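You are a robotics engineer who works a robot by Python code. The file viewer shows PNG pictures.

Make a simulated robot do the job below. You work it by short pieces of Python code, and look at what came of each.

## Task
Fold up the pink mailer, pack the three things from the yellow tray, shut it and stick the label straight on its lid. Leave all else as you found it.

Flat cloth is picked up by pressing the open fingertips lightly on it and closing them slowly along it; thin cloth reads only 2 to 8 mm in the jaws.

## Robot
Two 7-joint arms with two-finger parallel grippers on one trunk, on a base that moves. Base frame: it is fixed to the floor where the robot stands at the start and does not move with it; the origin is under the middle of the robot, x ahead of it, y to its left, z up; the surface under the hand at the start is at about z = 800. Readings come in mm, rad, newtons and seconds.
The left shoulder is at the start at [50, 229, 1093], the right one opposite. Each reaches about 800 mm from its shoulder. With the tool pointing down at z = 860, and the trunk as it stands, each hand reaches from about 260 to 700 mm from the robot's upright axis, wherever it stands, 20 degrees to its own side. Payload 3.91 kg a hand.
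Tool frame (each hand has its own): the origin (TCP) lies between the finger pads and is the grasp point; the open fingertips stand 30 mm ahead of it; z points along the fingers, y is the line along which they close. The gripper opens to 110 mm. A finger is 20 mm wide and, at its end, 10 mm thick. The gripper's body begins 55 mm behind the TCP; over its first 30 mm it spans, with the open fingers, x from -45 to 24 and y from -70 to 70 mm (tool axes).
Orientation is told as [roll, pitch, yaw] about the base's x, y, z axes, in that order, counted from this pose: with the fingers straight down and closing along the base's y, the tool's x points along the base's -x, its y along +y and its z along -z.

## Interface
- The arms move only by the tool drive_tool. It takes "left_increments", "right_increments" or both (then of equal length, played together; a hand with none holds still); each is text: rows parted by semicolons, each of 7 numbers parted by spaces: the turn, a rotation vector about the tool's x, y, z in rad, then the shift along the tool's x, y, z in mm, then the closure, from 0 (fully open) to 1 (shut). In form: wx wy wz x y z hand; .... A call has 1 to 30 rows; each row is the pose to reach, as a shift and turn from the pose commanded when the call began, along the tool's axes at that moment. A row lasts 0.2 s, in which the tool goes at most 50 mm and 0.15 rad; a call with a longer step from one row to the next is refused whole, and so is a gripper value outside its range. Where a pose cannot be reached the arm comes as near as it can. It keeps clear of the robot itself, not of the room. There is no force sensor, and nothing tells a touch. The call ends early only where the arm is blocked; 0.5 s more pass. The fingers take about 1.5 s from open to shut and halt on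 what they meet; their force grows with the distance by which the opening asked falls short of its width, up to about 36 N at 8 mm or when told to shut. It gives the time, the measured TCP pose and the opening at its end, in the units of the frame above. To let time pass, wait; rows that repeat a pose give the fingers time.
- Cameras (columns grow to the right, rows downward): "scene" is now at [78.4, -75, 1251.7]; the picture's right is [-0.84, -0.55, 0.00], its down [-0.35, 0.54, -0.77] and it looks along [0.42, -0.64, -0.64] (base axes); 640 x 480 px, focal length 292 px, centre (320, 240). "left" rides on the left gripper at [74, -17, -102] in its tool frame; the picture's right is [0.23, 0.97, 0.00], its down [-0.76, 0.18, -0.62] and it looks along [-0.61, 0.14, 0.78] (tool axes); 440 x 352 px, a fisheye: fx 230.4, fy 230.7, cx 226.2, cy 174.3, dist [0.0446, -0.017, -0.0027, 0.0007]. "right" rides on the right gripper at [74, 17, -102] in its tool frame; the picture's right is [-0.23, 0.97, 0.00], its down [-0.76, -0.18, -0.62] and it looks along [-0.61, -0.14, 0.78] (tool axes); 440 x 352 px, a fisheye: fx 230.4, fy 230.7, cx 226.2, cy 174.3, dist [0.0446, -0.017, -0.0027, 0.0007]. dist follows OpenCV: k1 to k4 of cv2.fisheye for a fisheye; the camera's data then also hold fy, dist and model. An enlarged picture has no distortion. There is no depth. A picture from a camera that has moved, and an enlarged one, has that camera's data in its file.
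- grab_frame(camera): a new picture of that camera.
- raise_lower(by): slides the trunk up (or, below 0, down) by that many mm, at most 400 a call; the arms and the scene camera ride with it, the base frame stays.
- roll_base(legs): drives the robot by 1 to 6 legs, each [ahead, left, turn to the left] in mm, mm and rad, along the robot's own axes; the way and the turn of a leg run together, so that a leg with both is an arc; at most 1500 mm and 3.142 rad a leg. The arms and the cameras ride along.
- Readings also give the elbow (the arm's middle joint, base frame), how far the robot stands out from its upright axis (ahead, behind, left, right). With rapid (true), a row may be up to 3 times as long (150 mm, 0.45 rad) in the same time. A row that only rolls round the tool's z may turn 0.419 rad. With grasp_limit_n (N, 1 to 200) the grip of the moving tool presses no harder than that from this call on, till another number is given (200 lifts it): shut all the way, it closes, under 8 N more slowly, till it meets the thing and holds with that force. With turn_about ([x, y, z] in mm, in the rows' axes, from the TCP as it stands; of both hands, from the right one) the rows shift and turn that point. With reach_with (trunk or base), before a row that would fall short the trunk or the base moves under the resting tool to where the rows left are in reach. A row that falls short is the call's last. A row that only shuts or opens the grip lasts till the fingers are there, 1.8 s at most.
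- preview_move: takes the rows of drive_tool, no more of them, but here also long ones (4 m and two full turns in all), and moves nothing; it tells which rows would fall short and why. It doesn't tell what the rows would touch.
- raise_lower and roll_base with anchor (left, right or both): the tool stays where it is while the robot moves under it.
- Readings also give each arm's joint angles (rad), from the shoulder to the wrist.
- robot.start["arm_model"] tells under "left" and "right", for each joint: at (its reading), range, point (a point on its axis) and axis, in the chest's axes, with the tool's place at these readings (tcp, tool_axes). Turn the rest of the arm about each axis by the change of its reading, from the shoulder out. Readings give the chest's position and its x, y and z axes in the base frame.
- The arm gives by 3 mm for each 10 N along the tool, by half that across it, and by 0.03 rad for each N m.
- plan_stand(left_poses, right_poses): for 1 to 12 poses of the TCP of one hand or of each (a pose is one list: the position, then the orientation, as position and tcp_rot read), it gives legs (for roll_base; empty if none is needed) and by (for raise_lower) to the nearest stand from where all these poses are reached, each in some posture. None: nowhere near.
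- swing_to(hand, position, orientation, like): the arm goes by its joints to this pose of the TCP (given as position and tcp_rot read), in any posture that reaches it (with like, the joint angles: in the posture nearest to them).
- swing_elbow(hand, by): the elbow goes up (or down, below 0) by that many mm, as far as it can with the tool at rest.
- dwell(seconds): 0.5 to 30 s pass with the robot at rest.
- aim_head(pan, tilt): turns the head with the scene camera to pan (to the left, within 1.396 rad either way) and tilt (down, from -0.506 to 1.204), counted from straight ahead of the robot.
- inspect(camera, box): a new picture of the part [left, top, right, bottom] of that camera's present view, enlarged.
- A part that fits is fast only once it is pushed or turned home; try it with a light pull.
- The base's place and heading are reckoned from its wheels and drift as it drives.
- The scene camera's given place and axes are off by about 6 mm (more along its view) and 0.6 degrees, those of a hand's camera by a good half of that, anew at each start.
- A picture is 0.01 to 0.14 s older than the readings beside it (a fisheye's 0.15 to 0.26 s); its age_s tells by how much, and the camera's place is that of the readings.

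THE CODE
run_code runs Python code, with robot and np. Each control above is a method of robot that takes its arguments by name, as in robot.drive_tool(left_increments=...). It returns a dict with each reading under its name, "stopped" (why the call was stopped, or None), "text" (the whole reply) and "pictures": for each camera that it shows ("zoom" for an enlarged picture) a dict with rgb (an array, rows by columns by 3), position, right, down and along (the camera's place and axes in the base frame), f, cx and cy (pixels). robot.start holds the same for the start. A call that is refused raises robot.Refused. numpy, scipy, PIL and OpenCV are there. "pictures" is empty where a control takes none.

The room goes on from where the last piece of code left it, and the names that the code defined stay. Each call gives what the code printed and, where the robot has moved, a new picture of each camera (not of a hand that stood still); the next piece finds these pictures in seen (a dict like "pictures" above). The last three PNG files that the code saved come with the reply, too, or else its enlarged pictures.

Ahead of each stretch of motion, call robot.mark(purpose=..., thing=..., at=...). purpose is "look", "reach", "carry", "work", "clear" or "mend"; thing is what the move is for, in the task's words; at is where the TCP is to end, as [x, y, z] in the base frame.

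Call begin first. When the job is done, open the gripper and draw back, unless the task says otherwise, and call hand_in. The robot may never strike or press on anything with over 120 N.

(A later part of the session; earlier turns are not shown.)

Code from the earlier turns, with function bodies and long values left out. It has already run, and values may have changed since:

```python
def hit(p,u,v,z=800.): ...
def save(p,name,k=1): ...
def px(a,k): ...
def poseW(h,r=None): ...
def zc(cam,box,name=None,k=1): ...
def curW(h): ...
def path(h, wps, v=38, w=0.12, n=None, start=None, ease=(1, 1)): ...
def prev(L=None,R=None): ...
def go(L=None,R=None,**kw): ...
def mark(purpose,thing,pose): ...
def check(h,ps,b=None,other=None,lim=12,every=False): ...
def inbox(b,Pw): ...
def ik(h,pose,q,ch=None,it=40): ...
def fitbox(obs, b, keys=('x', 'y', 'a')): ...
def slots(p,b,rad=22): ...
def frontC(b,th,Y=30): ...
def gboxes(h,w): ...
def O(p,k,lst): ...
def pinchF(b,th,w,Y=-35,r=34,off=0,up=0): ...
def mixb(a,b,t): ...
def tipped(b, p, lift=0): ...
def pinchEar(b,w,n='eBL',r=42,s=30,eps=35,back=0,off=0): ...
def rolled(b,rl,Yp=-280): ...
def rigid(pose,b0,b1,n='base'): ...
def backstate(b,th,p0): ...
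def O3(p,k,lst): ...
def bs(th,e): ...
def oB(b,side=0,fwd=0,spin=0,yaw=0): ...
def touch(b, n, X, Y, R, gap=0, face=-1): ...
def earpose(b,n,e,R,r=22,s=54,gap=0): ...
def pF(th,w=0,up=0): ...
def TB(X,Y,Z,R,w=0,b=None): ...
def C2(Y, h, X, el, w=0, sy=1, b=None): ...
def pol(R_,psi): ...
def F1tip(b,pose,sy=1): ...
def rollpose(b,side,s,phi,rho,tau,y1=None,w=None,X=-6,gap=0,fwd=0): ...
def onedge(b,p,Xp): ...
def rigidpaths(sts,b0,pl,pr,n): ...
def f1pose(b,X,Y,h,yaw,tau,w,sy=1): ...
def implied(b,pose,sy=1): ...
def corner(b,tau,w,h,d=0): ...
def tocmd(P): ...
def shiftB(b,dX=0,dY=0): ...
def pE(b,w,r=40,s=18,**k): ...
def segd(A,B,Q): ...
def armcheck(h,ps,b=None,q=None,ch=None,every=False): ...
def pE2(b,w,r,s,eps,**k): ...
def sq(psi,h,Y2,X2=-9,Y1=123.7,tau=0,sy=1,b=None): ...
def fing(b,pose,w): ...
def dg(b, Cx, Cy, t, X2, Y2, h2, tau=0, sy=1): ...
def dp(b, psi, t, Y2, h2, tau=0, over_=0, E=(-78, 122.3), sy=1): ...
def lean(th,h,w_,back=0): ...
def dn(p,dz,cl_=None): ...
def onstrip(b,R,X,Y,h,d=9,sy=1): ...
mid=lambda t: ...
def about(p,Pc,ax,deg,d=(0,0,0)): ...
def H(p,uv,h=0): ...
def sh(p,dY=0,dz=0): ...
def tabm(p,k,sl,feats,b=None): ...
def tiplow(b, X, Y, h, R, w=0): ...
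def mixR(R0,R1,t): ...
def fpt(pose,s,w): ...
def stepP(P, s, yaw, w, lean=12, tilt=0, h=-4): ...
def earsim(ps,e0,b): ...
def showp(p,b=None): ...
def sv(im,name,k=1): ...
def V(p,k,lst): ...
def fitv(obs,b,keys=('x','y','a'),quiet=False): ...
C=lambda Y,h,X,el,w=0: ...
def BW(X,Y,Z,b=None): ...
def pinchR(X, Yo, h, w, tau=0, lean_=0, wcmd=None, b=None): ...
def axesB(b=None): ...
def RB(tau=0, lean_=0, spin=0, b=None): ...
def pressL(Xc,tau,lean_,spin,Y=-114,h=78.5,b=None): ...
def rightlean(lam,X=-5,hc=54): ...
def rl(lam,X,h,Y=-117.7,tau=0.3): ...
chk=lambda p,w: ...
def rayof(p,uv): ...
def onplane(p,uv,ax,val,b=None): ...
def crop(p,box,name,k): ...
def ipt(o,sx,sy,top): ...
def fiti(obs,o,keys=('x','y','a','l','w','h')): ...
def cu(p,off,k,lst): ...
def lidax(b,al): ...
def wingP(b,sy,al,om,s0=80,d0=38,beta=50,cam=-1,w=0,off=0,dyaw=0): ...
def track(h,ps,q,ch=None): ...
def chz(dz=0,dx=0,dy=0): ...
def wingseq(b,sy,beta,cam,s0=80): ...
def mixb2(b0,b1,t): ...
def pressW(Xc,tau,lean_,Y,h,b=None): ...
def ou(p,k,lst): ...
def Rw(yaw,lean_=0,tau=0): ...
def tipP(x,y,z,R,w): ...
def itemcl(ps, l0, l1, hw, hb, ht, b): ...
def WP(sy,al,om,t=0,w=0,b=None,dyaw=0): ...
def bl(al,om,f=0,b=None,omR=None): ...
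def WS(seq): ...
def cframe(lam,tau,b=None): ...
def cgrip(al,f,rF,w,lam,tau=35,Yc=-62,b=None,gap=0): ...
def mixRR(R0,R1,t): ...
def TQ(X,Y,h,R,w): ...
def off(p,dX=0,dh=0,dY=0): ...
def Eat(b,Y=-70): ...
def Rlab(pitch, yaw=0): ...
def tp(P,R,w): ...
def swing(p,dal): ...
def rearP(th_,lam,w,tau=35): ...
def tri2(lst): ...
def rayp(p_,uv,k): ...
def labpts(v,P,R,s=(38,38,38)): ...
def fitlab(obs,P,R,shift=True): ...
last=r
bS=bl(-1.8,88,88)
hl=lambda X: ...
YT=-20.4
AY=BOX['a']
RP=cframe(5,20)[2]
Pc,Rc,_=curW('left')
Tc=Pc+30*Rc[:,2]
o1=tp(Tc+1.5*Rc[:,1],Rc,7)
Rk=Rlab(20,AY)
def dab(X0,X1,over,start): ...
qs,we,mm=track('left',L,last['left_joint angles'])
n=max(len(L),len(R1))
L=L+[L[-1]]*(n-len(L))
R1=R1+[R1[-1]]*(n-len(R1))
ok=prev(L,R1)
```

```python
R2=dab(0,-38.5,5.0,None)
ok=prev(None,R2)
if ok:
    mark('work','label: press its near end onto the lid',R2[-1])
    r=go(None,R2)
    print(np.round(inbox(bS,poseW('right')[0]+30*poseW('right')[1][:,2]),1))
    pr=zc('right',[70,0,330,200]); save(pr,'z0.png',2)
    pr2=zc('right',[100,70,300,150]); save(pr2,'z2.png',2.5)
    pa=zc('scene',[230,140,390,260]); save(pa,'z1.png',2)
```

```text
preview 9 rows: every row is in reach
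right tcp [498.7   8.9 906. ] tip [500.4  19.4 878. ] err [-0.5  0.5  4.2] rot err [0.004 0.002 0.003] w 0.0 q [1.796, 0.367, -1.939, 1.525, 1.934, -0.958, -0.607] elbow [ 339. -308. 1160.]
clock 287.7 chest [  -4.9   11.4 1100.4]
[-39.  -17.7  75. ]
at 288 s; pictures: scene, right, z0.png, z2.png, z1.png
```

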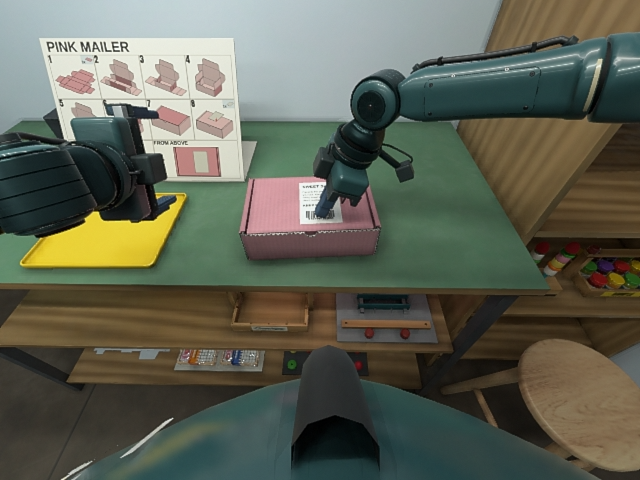

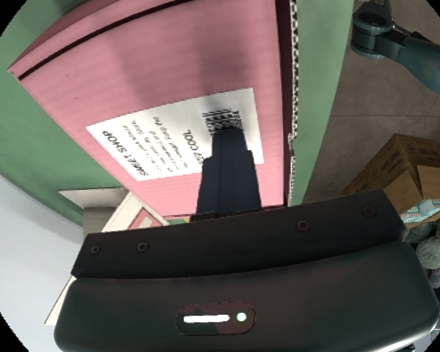

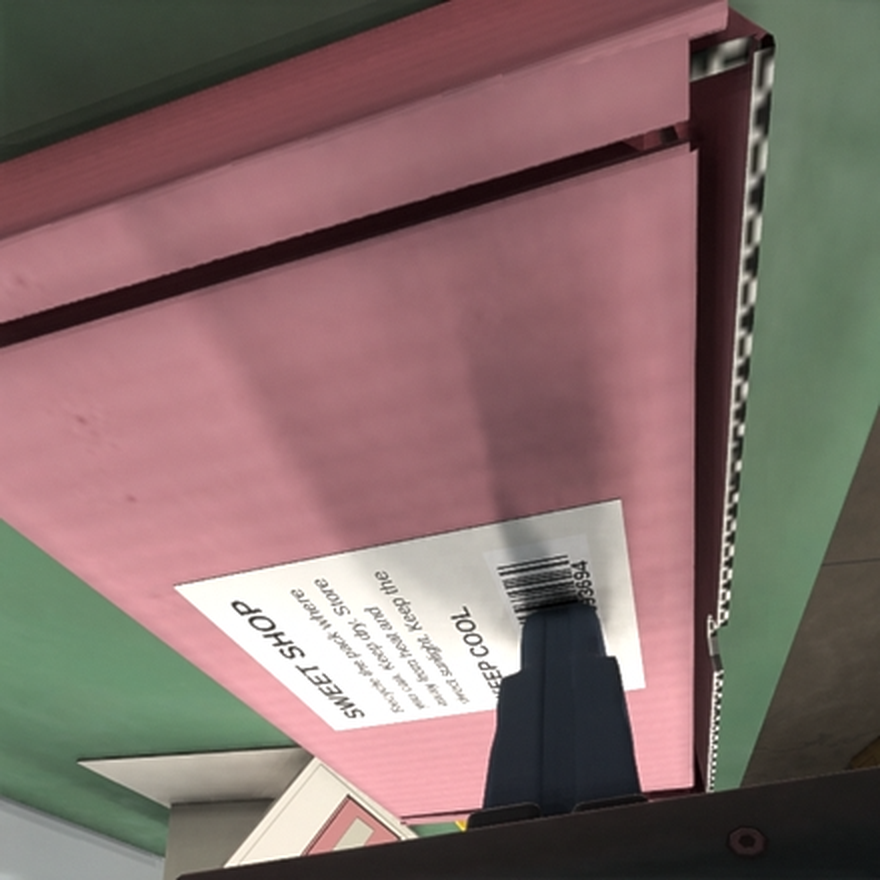

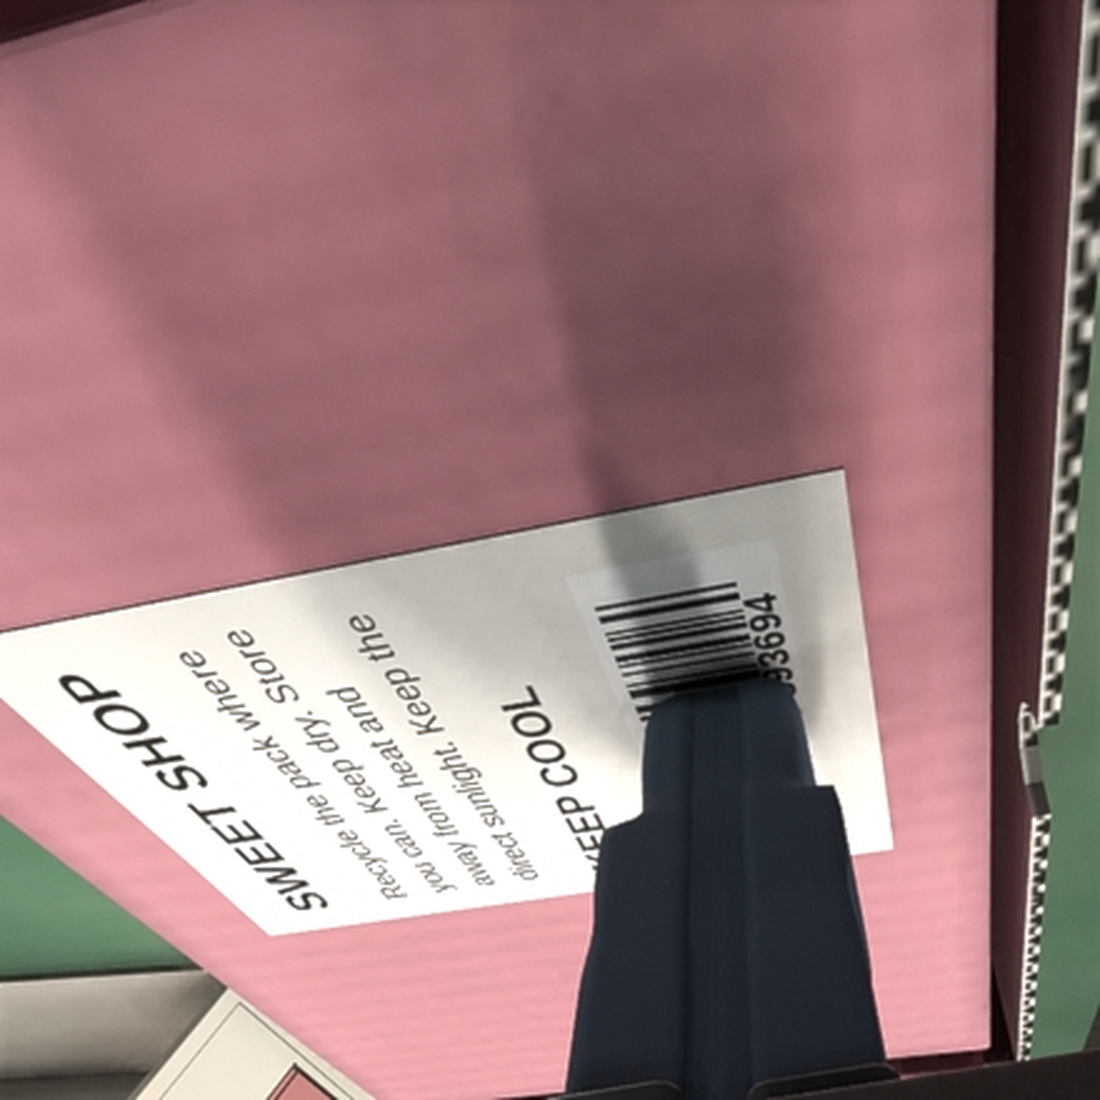

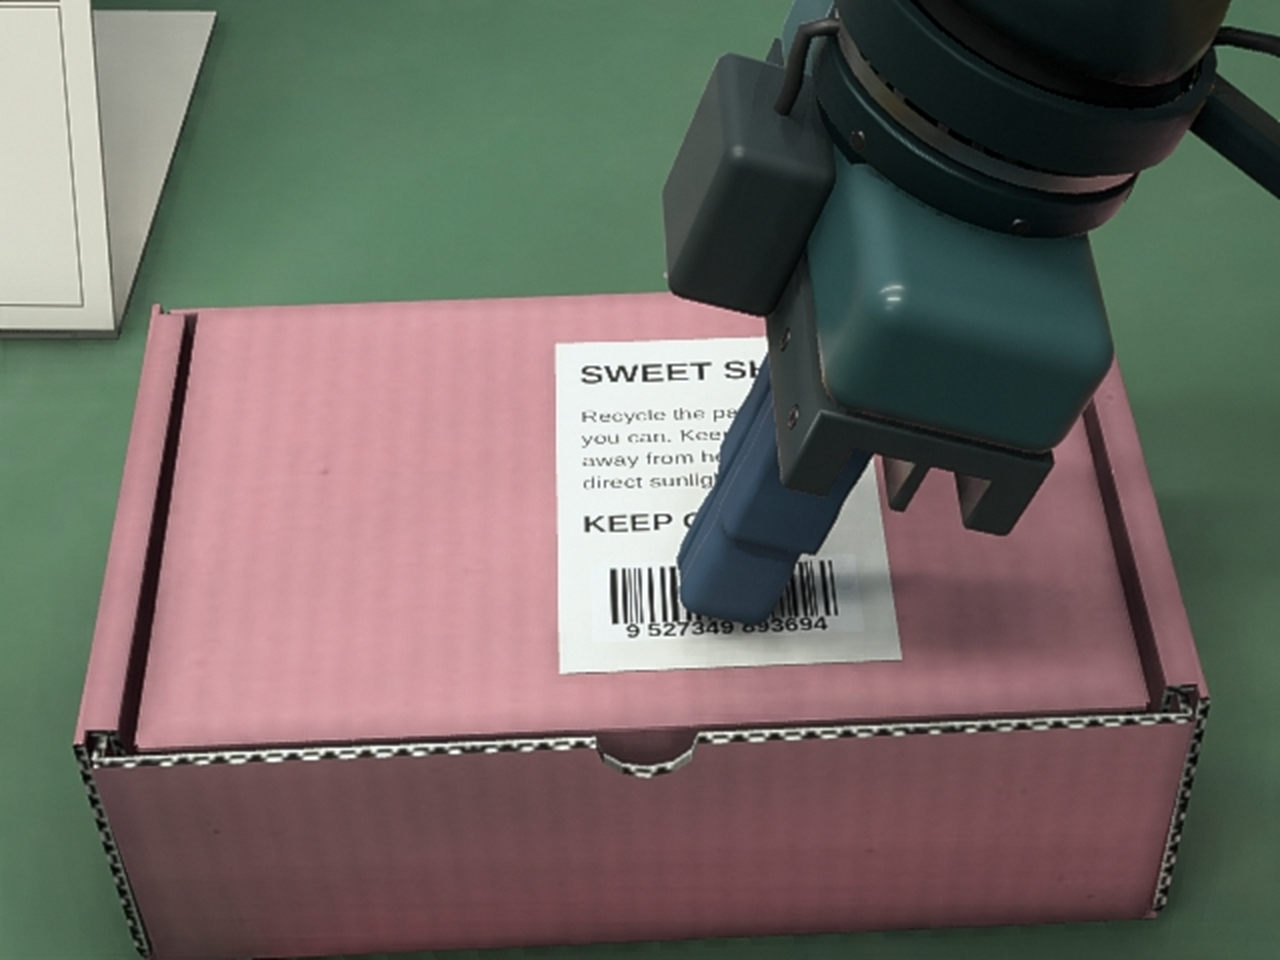

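```python
RQ=cframe(2.2,20)[2]; h0=hl(0)
def q_(X,Y,h,w,R=RQ): return tp(BW(X,Y,h0+h),R,w)
R3=[tp(BW(-38.5,YT+2,hl(-38.5)+4),RP,0),q_(-35,-15,13,18,cframe(4.4,20)[2]),q_(-24,-6,22,40,cframe(3.6,20)[2]),q_(-11,5,24,62,cframe(2.8,20)[2]),q_(-3,12,20,76),q_(-0.5,14,14,76),q_(-0.5,14,8.5,76),
    q_(-0.5,14,4,76),q_(-0.5,14,0.8,76),q_(-0.5,14,-1.2,76),q_(-0.5,14,-1.2,76),q_(-0.5,14,-1.2,76),
    q_(-0.5,14,4,76),q_(-0.5,10,12,76),q_(-0.5,-12,19,76),q_(-0.5,-35,14,76),q_(-0.5,-39,8,76),q_(-0.5,-39,3.5,76),q_(-0.5,-39,0.5,76),q_(-0.5,-39,-1.2,76),q_(-0.5,-39,-1.2,76)]
print(len(R3)); ok=prev(None,R3); check('right',R3,bS,curW('left'),lim=8); armcheck('right',R3,bS)
if ok:
    mark('work','label: press its corners down',R3[-1])
    r=go(None,R3)
    print(np.round(inbox(bS,poseW('right')[0]+30*poseW('right')[1][:,2]),1))
    pr=zc('right',[90,0,350,200]); save(pr,'z0.png',2)
    pa=zc('scene',[230,140,390,260]); save(pa,'z1.png',2)
```

```text
21
preview 21 rows: every row is in reach
right 21 rows; nearest: {'tip+/lid': (-2.2, 19), 'tip-/lid': (-1.8, 19)}
right arm nearest {}
right tcp [541.7 -12.1 907.7] tip [542.   -1.8 879.5] err [ 1.9 -2.4  5.2] rot err [0.001 0.007 0.   ] w 75.8 q [1.754, 0.333, -1.913, 1.297, 2.051, -1.077, -0.805] elbow [ 344. -300. 1145.]
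clock 292.0 chest [  -5.2    9.1 1097.7]
[  1.1 -41.5  76.5]
at 292 s; pictures: scene, right, z0.png, z1.png
```

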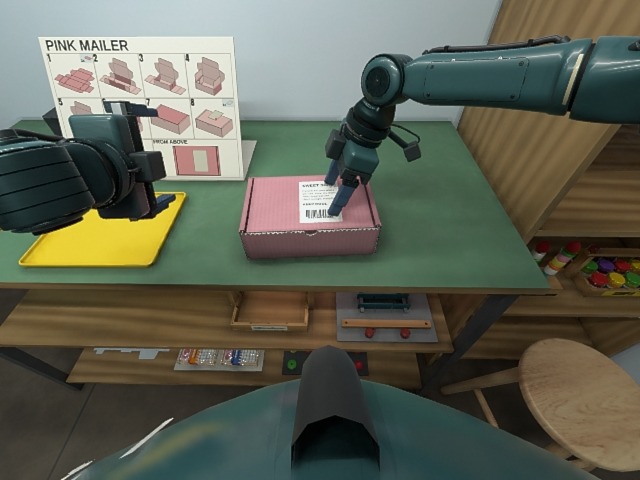

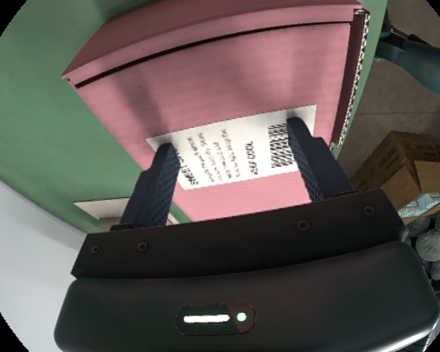

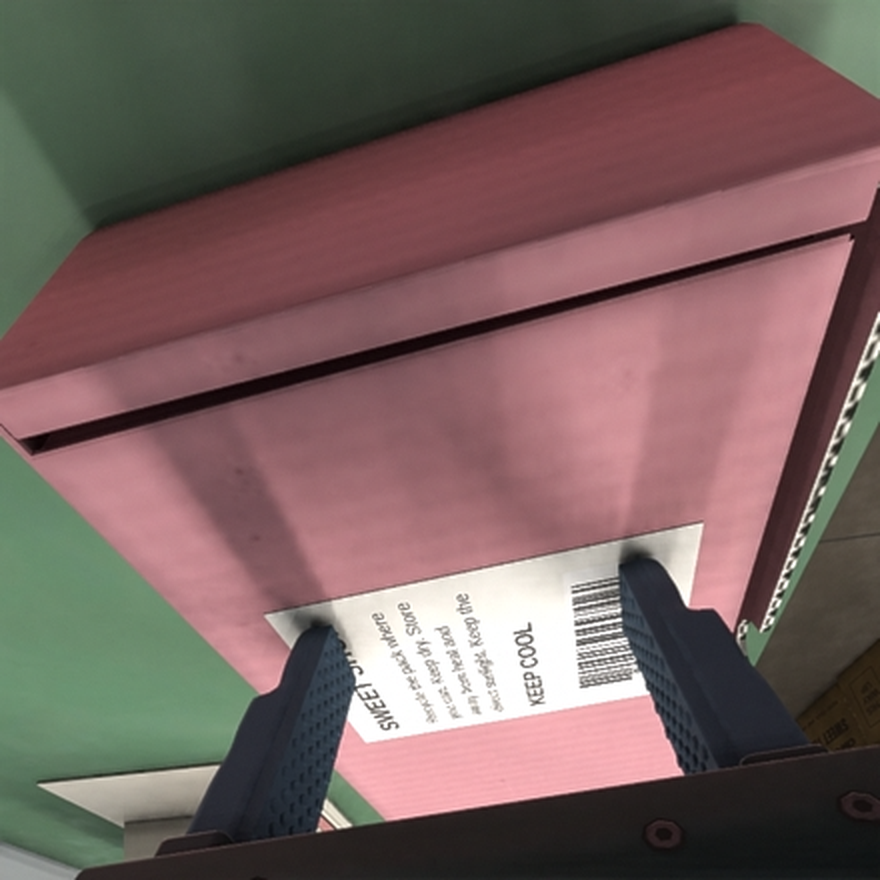

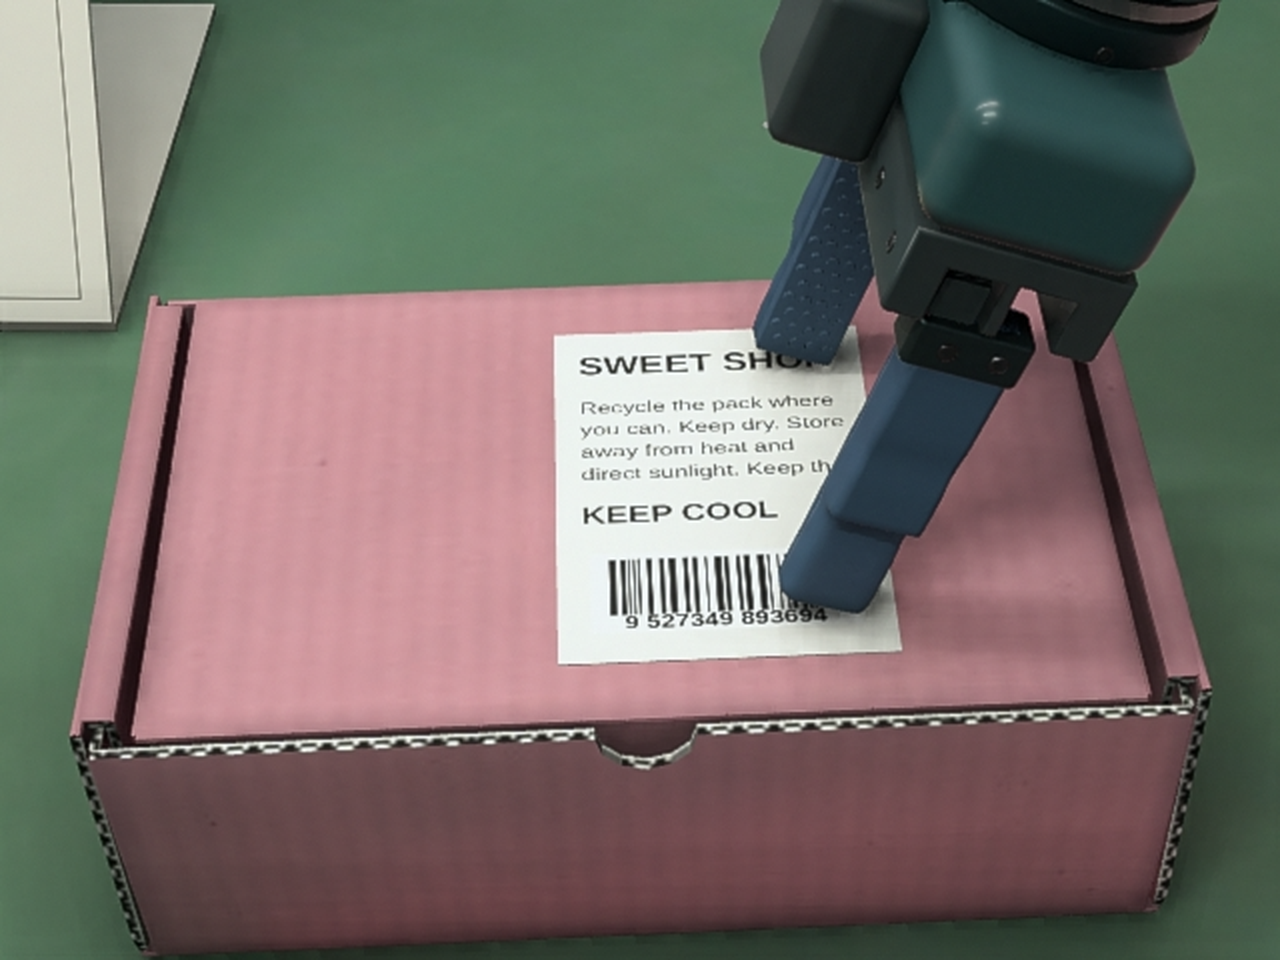

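```python
R4=path('right',[tp(BW(-0.5,-39,h0+16),RQ,76)+(12,),tp(BW(-15,-60,h0+70),RQ,100),tp([440,-110,1000],cframe(8,20)[2],110)],v=38)
print(len(R4)); ok=prev(None,R4); check('right',R4[1:],bS,curW('left'),lim=15); armcheck('right',R4,bS)
if ok:
    mark('clear','pink mailer',R4[-1])
    r=go(None,R4)
    pa=zc('scene',[230,150,390,270]); save(pa,'z1.png',2)
    pr=zc('right',[0,0,440,230]); save(pr,'z0.png',2)
```

```text
9
preview 9 rows: every row is in reach
right 8 rows; nearest: {'tip+/lid': (10.5, 0), 'tip-/lid': (11.0, 0)}
right arm nearest {}
right tcp [ 436.1 -119.1 1025. ] tip [ 439.3 -108.5  997.1] err [-0.6  1.4 -2.9] rot err [0.002 0.002 0.002] w 109.8 q [2.089, 0.841, -1.873, 1.918, 2.014, -1.183, -0.649] elbow [ 248. -436. 1203.]
clock 294.4 chest [  -4.2    9.7 1100. ]
at 294 s; pictures: scene, right, z1.png, z0.png
```

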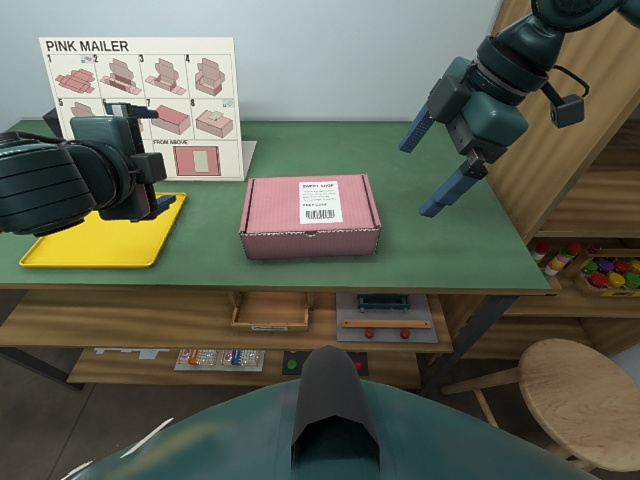

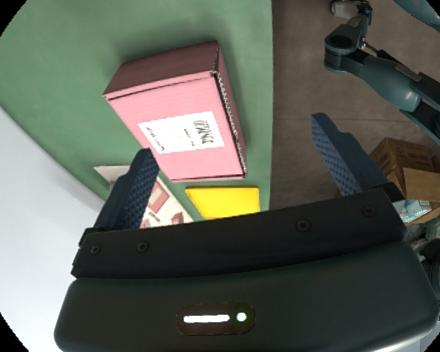

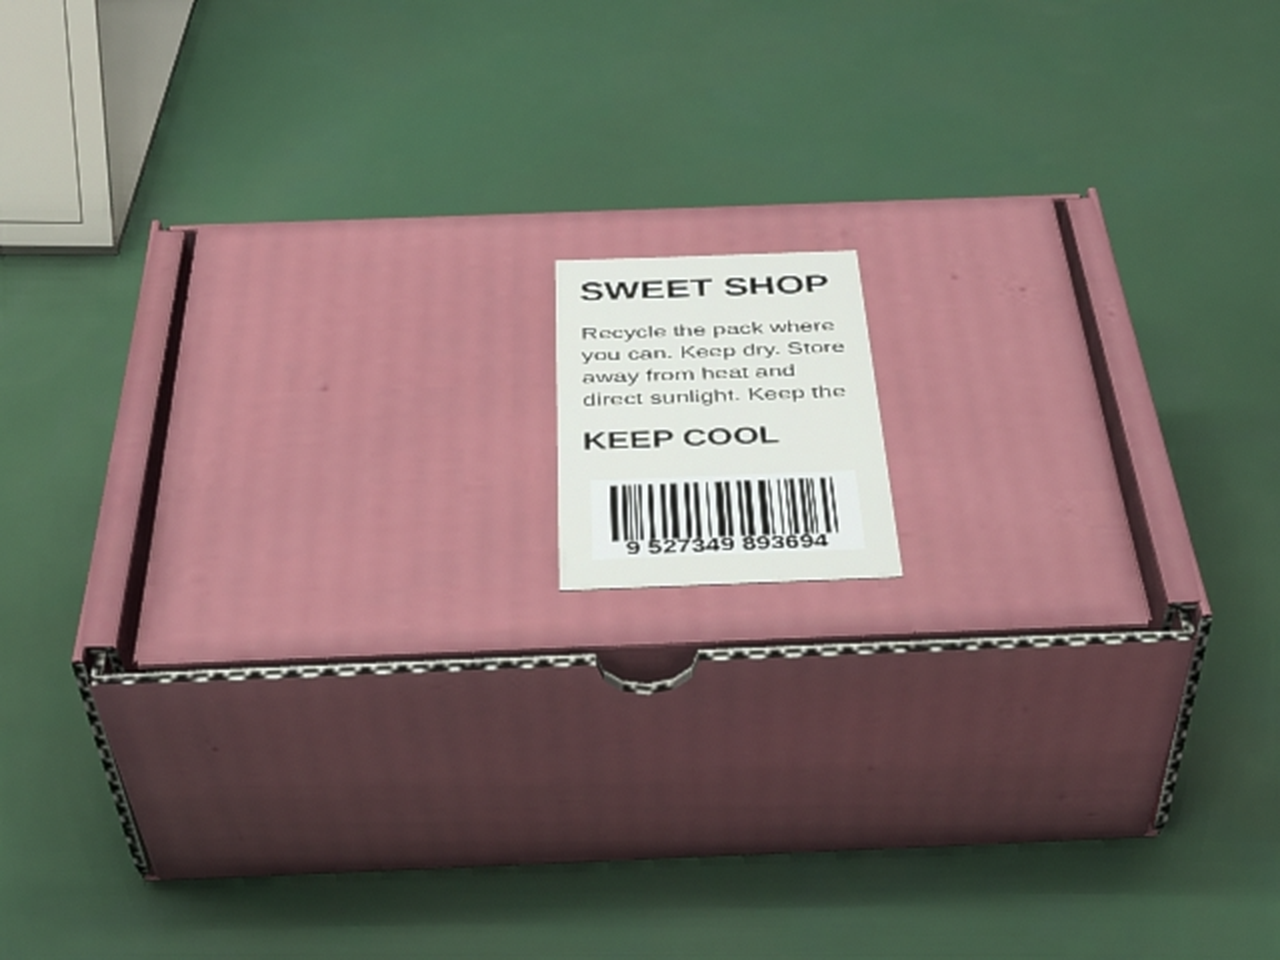

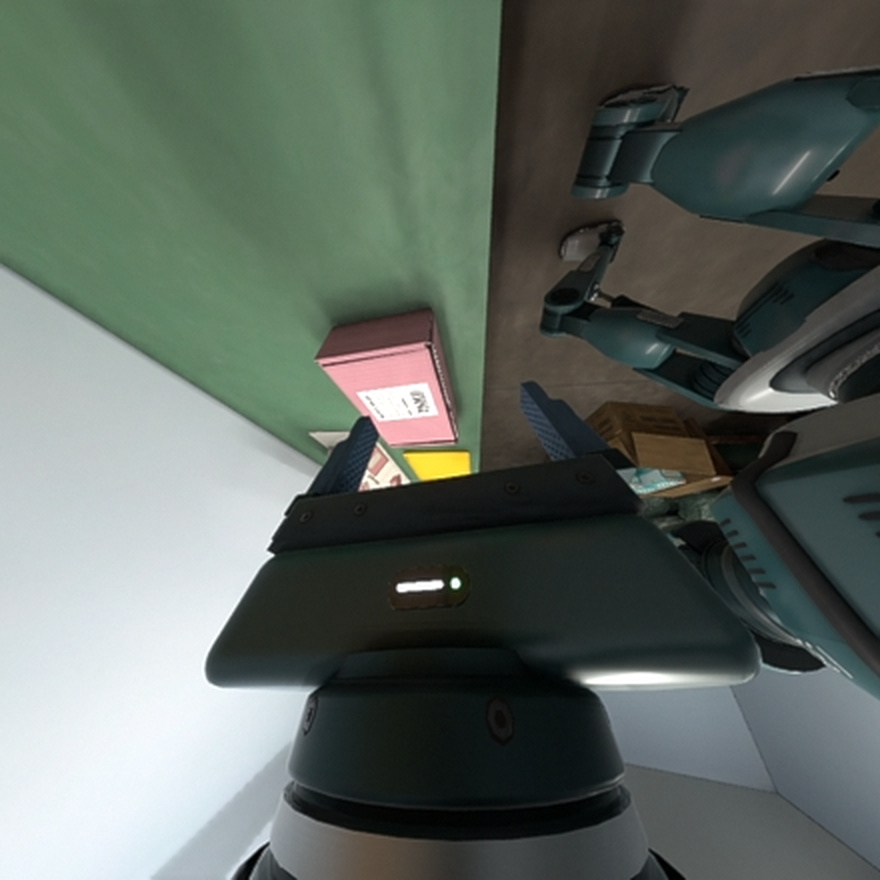

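```python
def onlid(uv):
    u,v=px(uv,2); X=0
    for _ in range(4):
        P=inbox(bS,hit(pa,u,v,803+hl(X)+0.3)); X=P[0]
    return np.array(P[:2])
lab={k:onlid(uv) for k,uv in dict(BL=(555,261),BR=(857,250),FR=(902,576),FL=(560,590)).items()}
lid={k:onlid(uv) for k,uv in dict(BL=(196,228),BR=(1052,196),FR=(1149,623),FL=(136,664)).items()}
def ang(c):
    d=(c['BL']+c['BR'])-(c['FL']+c['FR']); e=(c['BL']+c['FL'])-(c['BR']+c['FR'])
    return np.degrees(np.arctan2(d[1],d[0])),np.degrees(np.arctan2(-e[0],e[1]))
print({k:v.round(1).tolist() for k,v in lab.items()}); print({k:v.round(1).tolist() for k,v in lid.items()})
print('angles label',np.round(ang(lab),2),'lid',np.round(ang(lid),2),'centre offset',(np.mean(list(lab.values()),0)-np.mean(list(lid.values()),0)).round(1))
pr=zc('right',[95,30,255,190]); save(pr,'z0.png',2)
pw=zc('scene',[0,20,320,280]); save(pw,'z2.png',1.8)
print(last['left_gripper_width'],last['right_gripper_width'])
```

```text
{'BL': [55.4, 18.4], 'BR': [55.4, -58.1], 'FR': [-58.5, -57.5], 'FL': [-58.4, 18.4]}
{'BL': [74.0, 110.1], 'BR': [74.4, -110.7], 'FR': [-75.7, -109.9], 'FL': [-75.0, 109.8]}
angles label [-0.15 -0.05] lid [-0.09 -0.03] centre offset [ -0.9 -19.6]
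109.6 109.8
at 294 s; pictures: z0.png, z2.png
```

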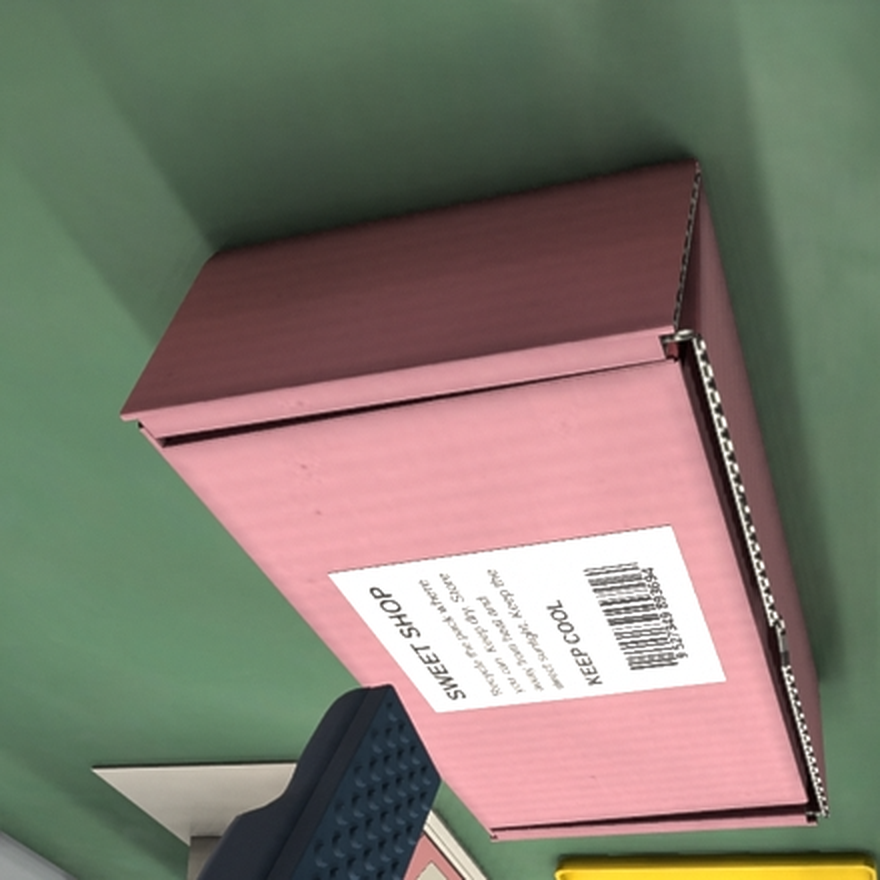

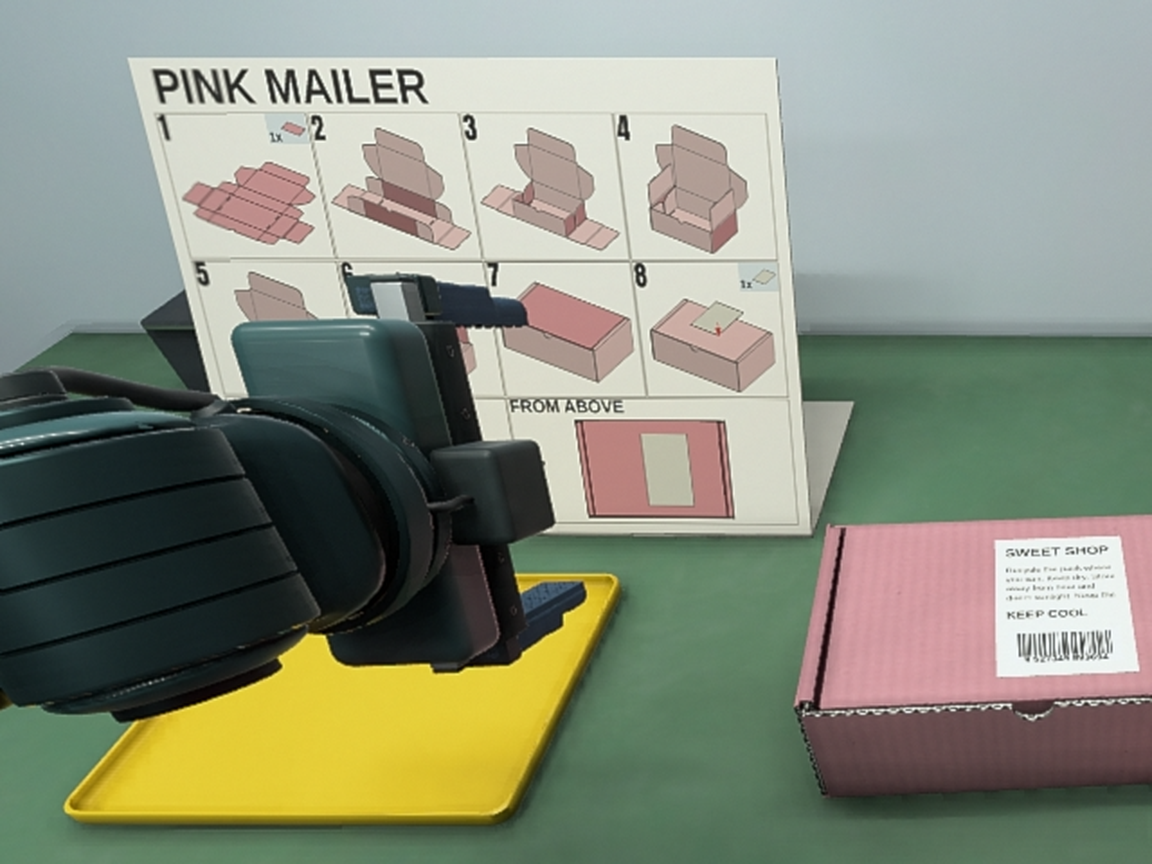

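Request:
hand_in()

```text
Handed in.
```

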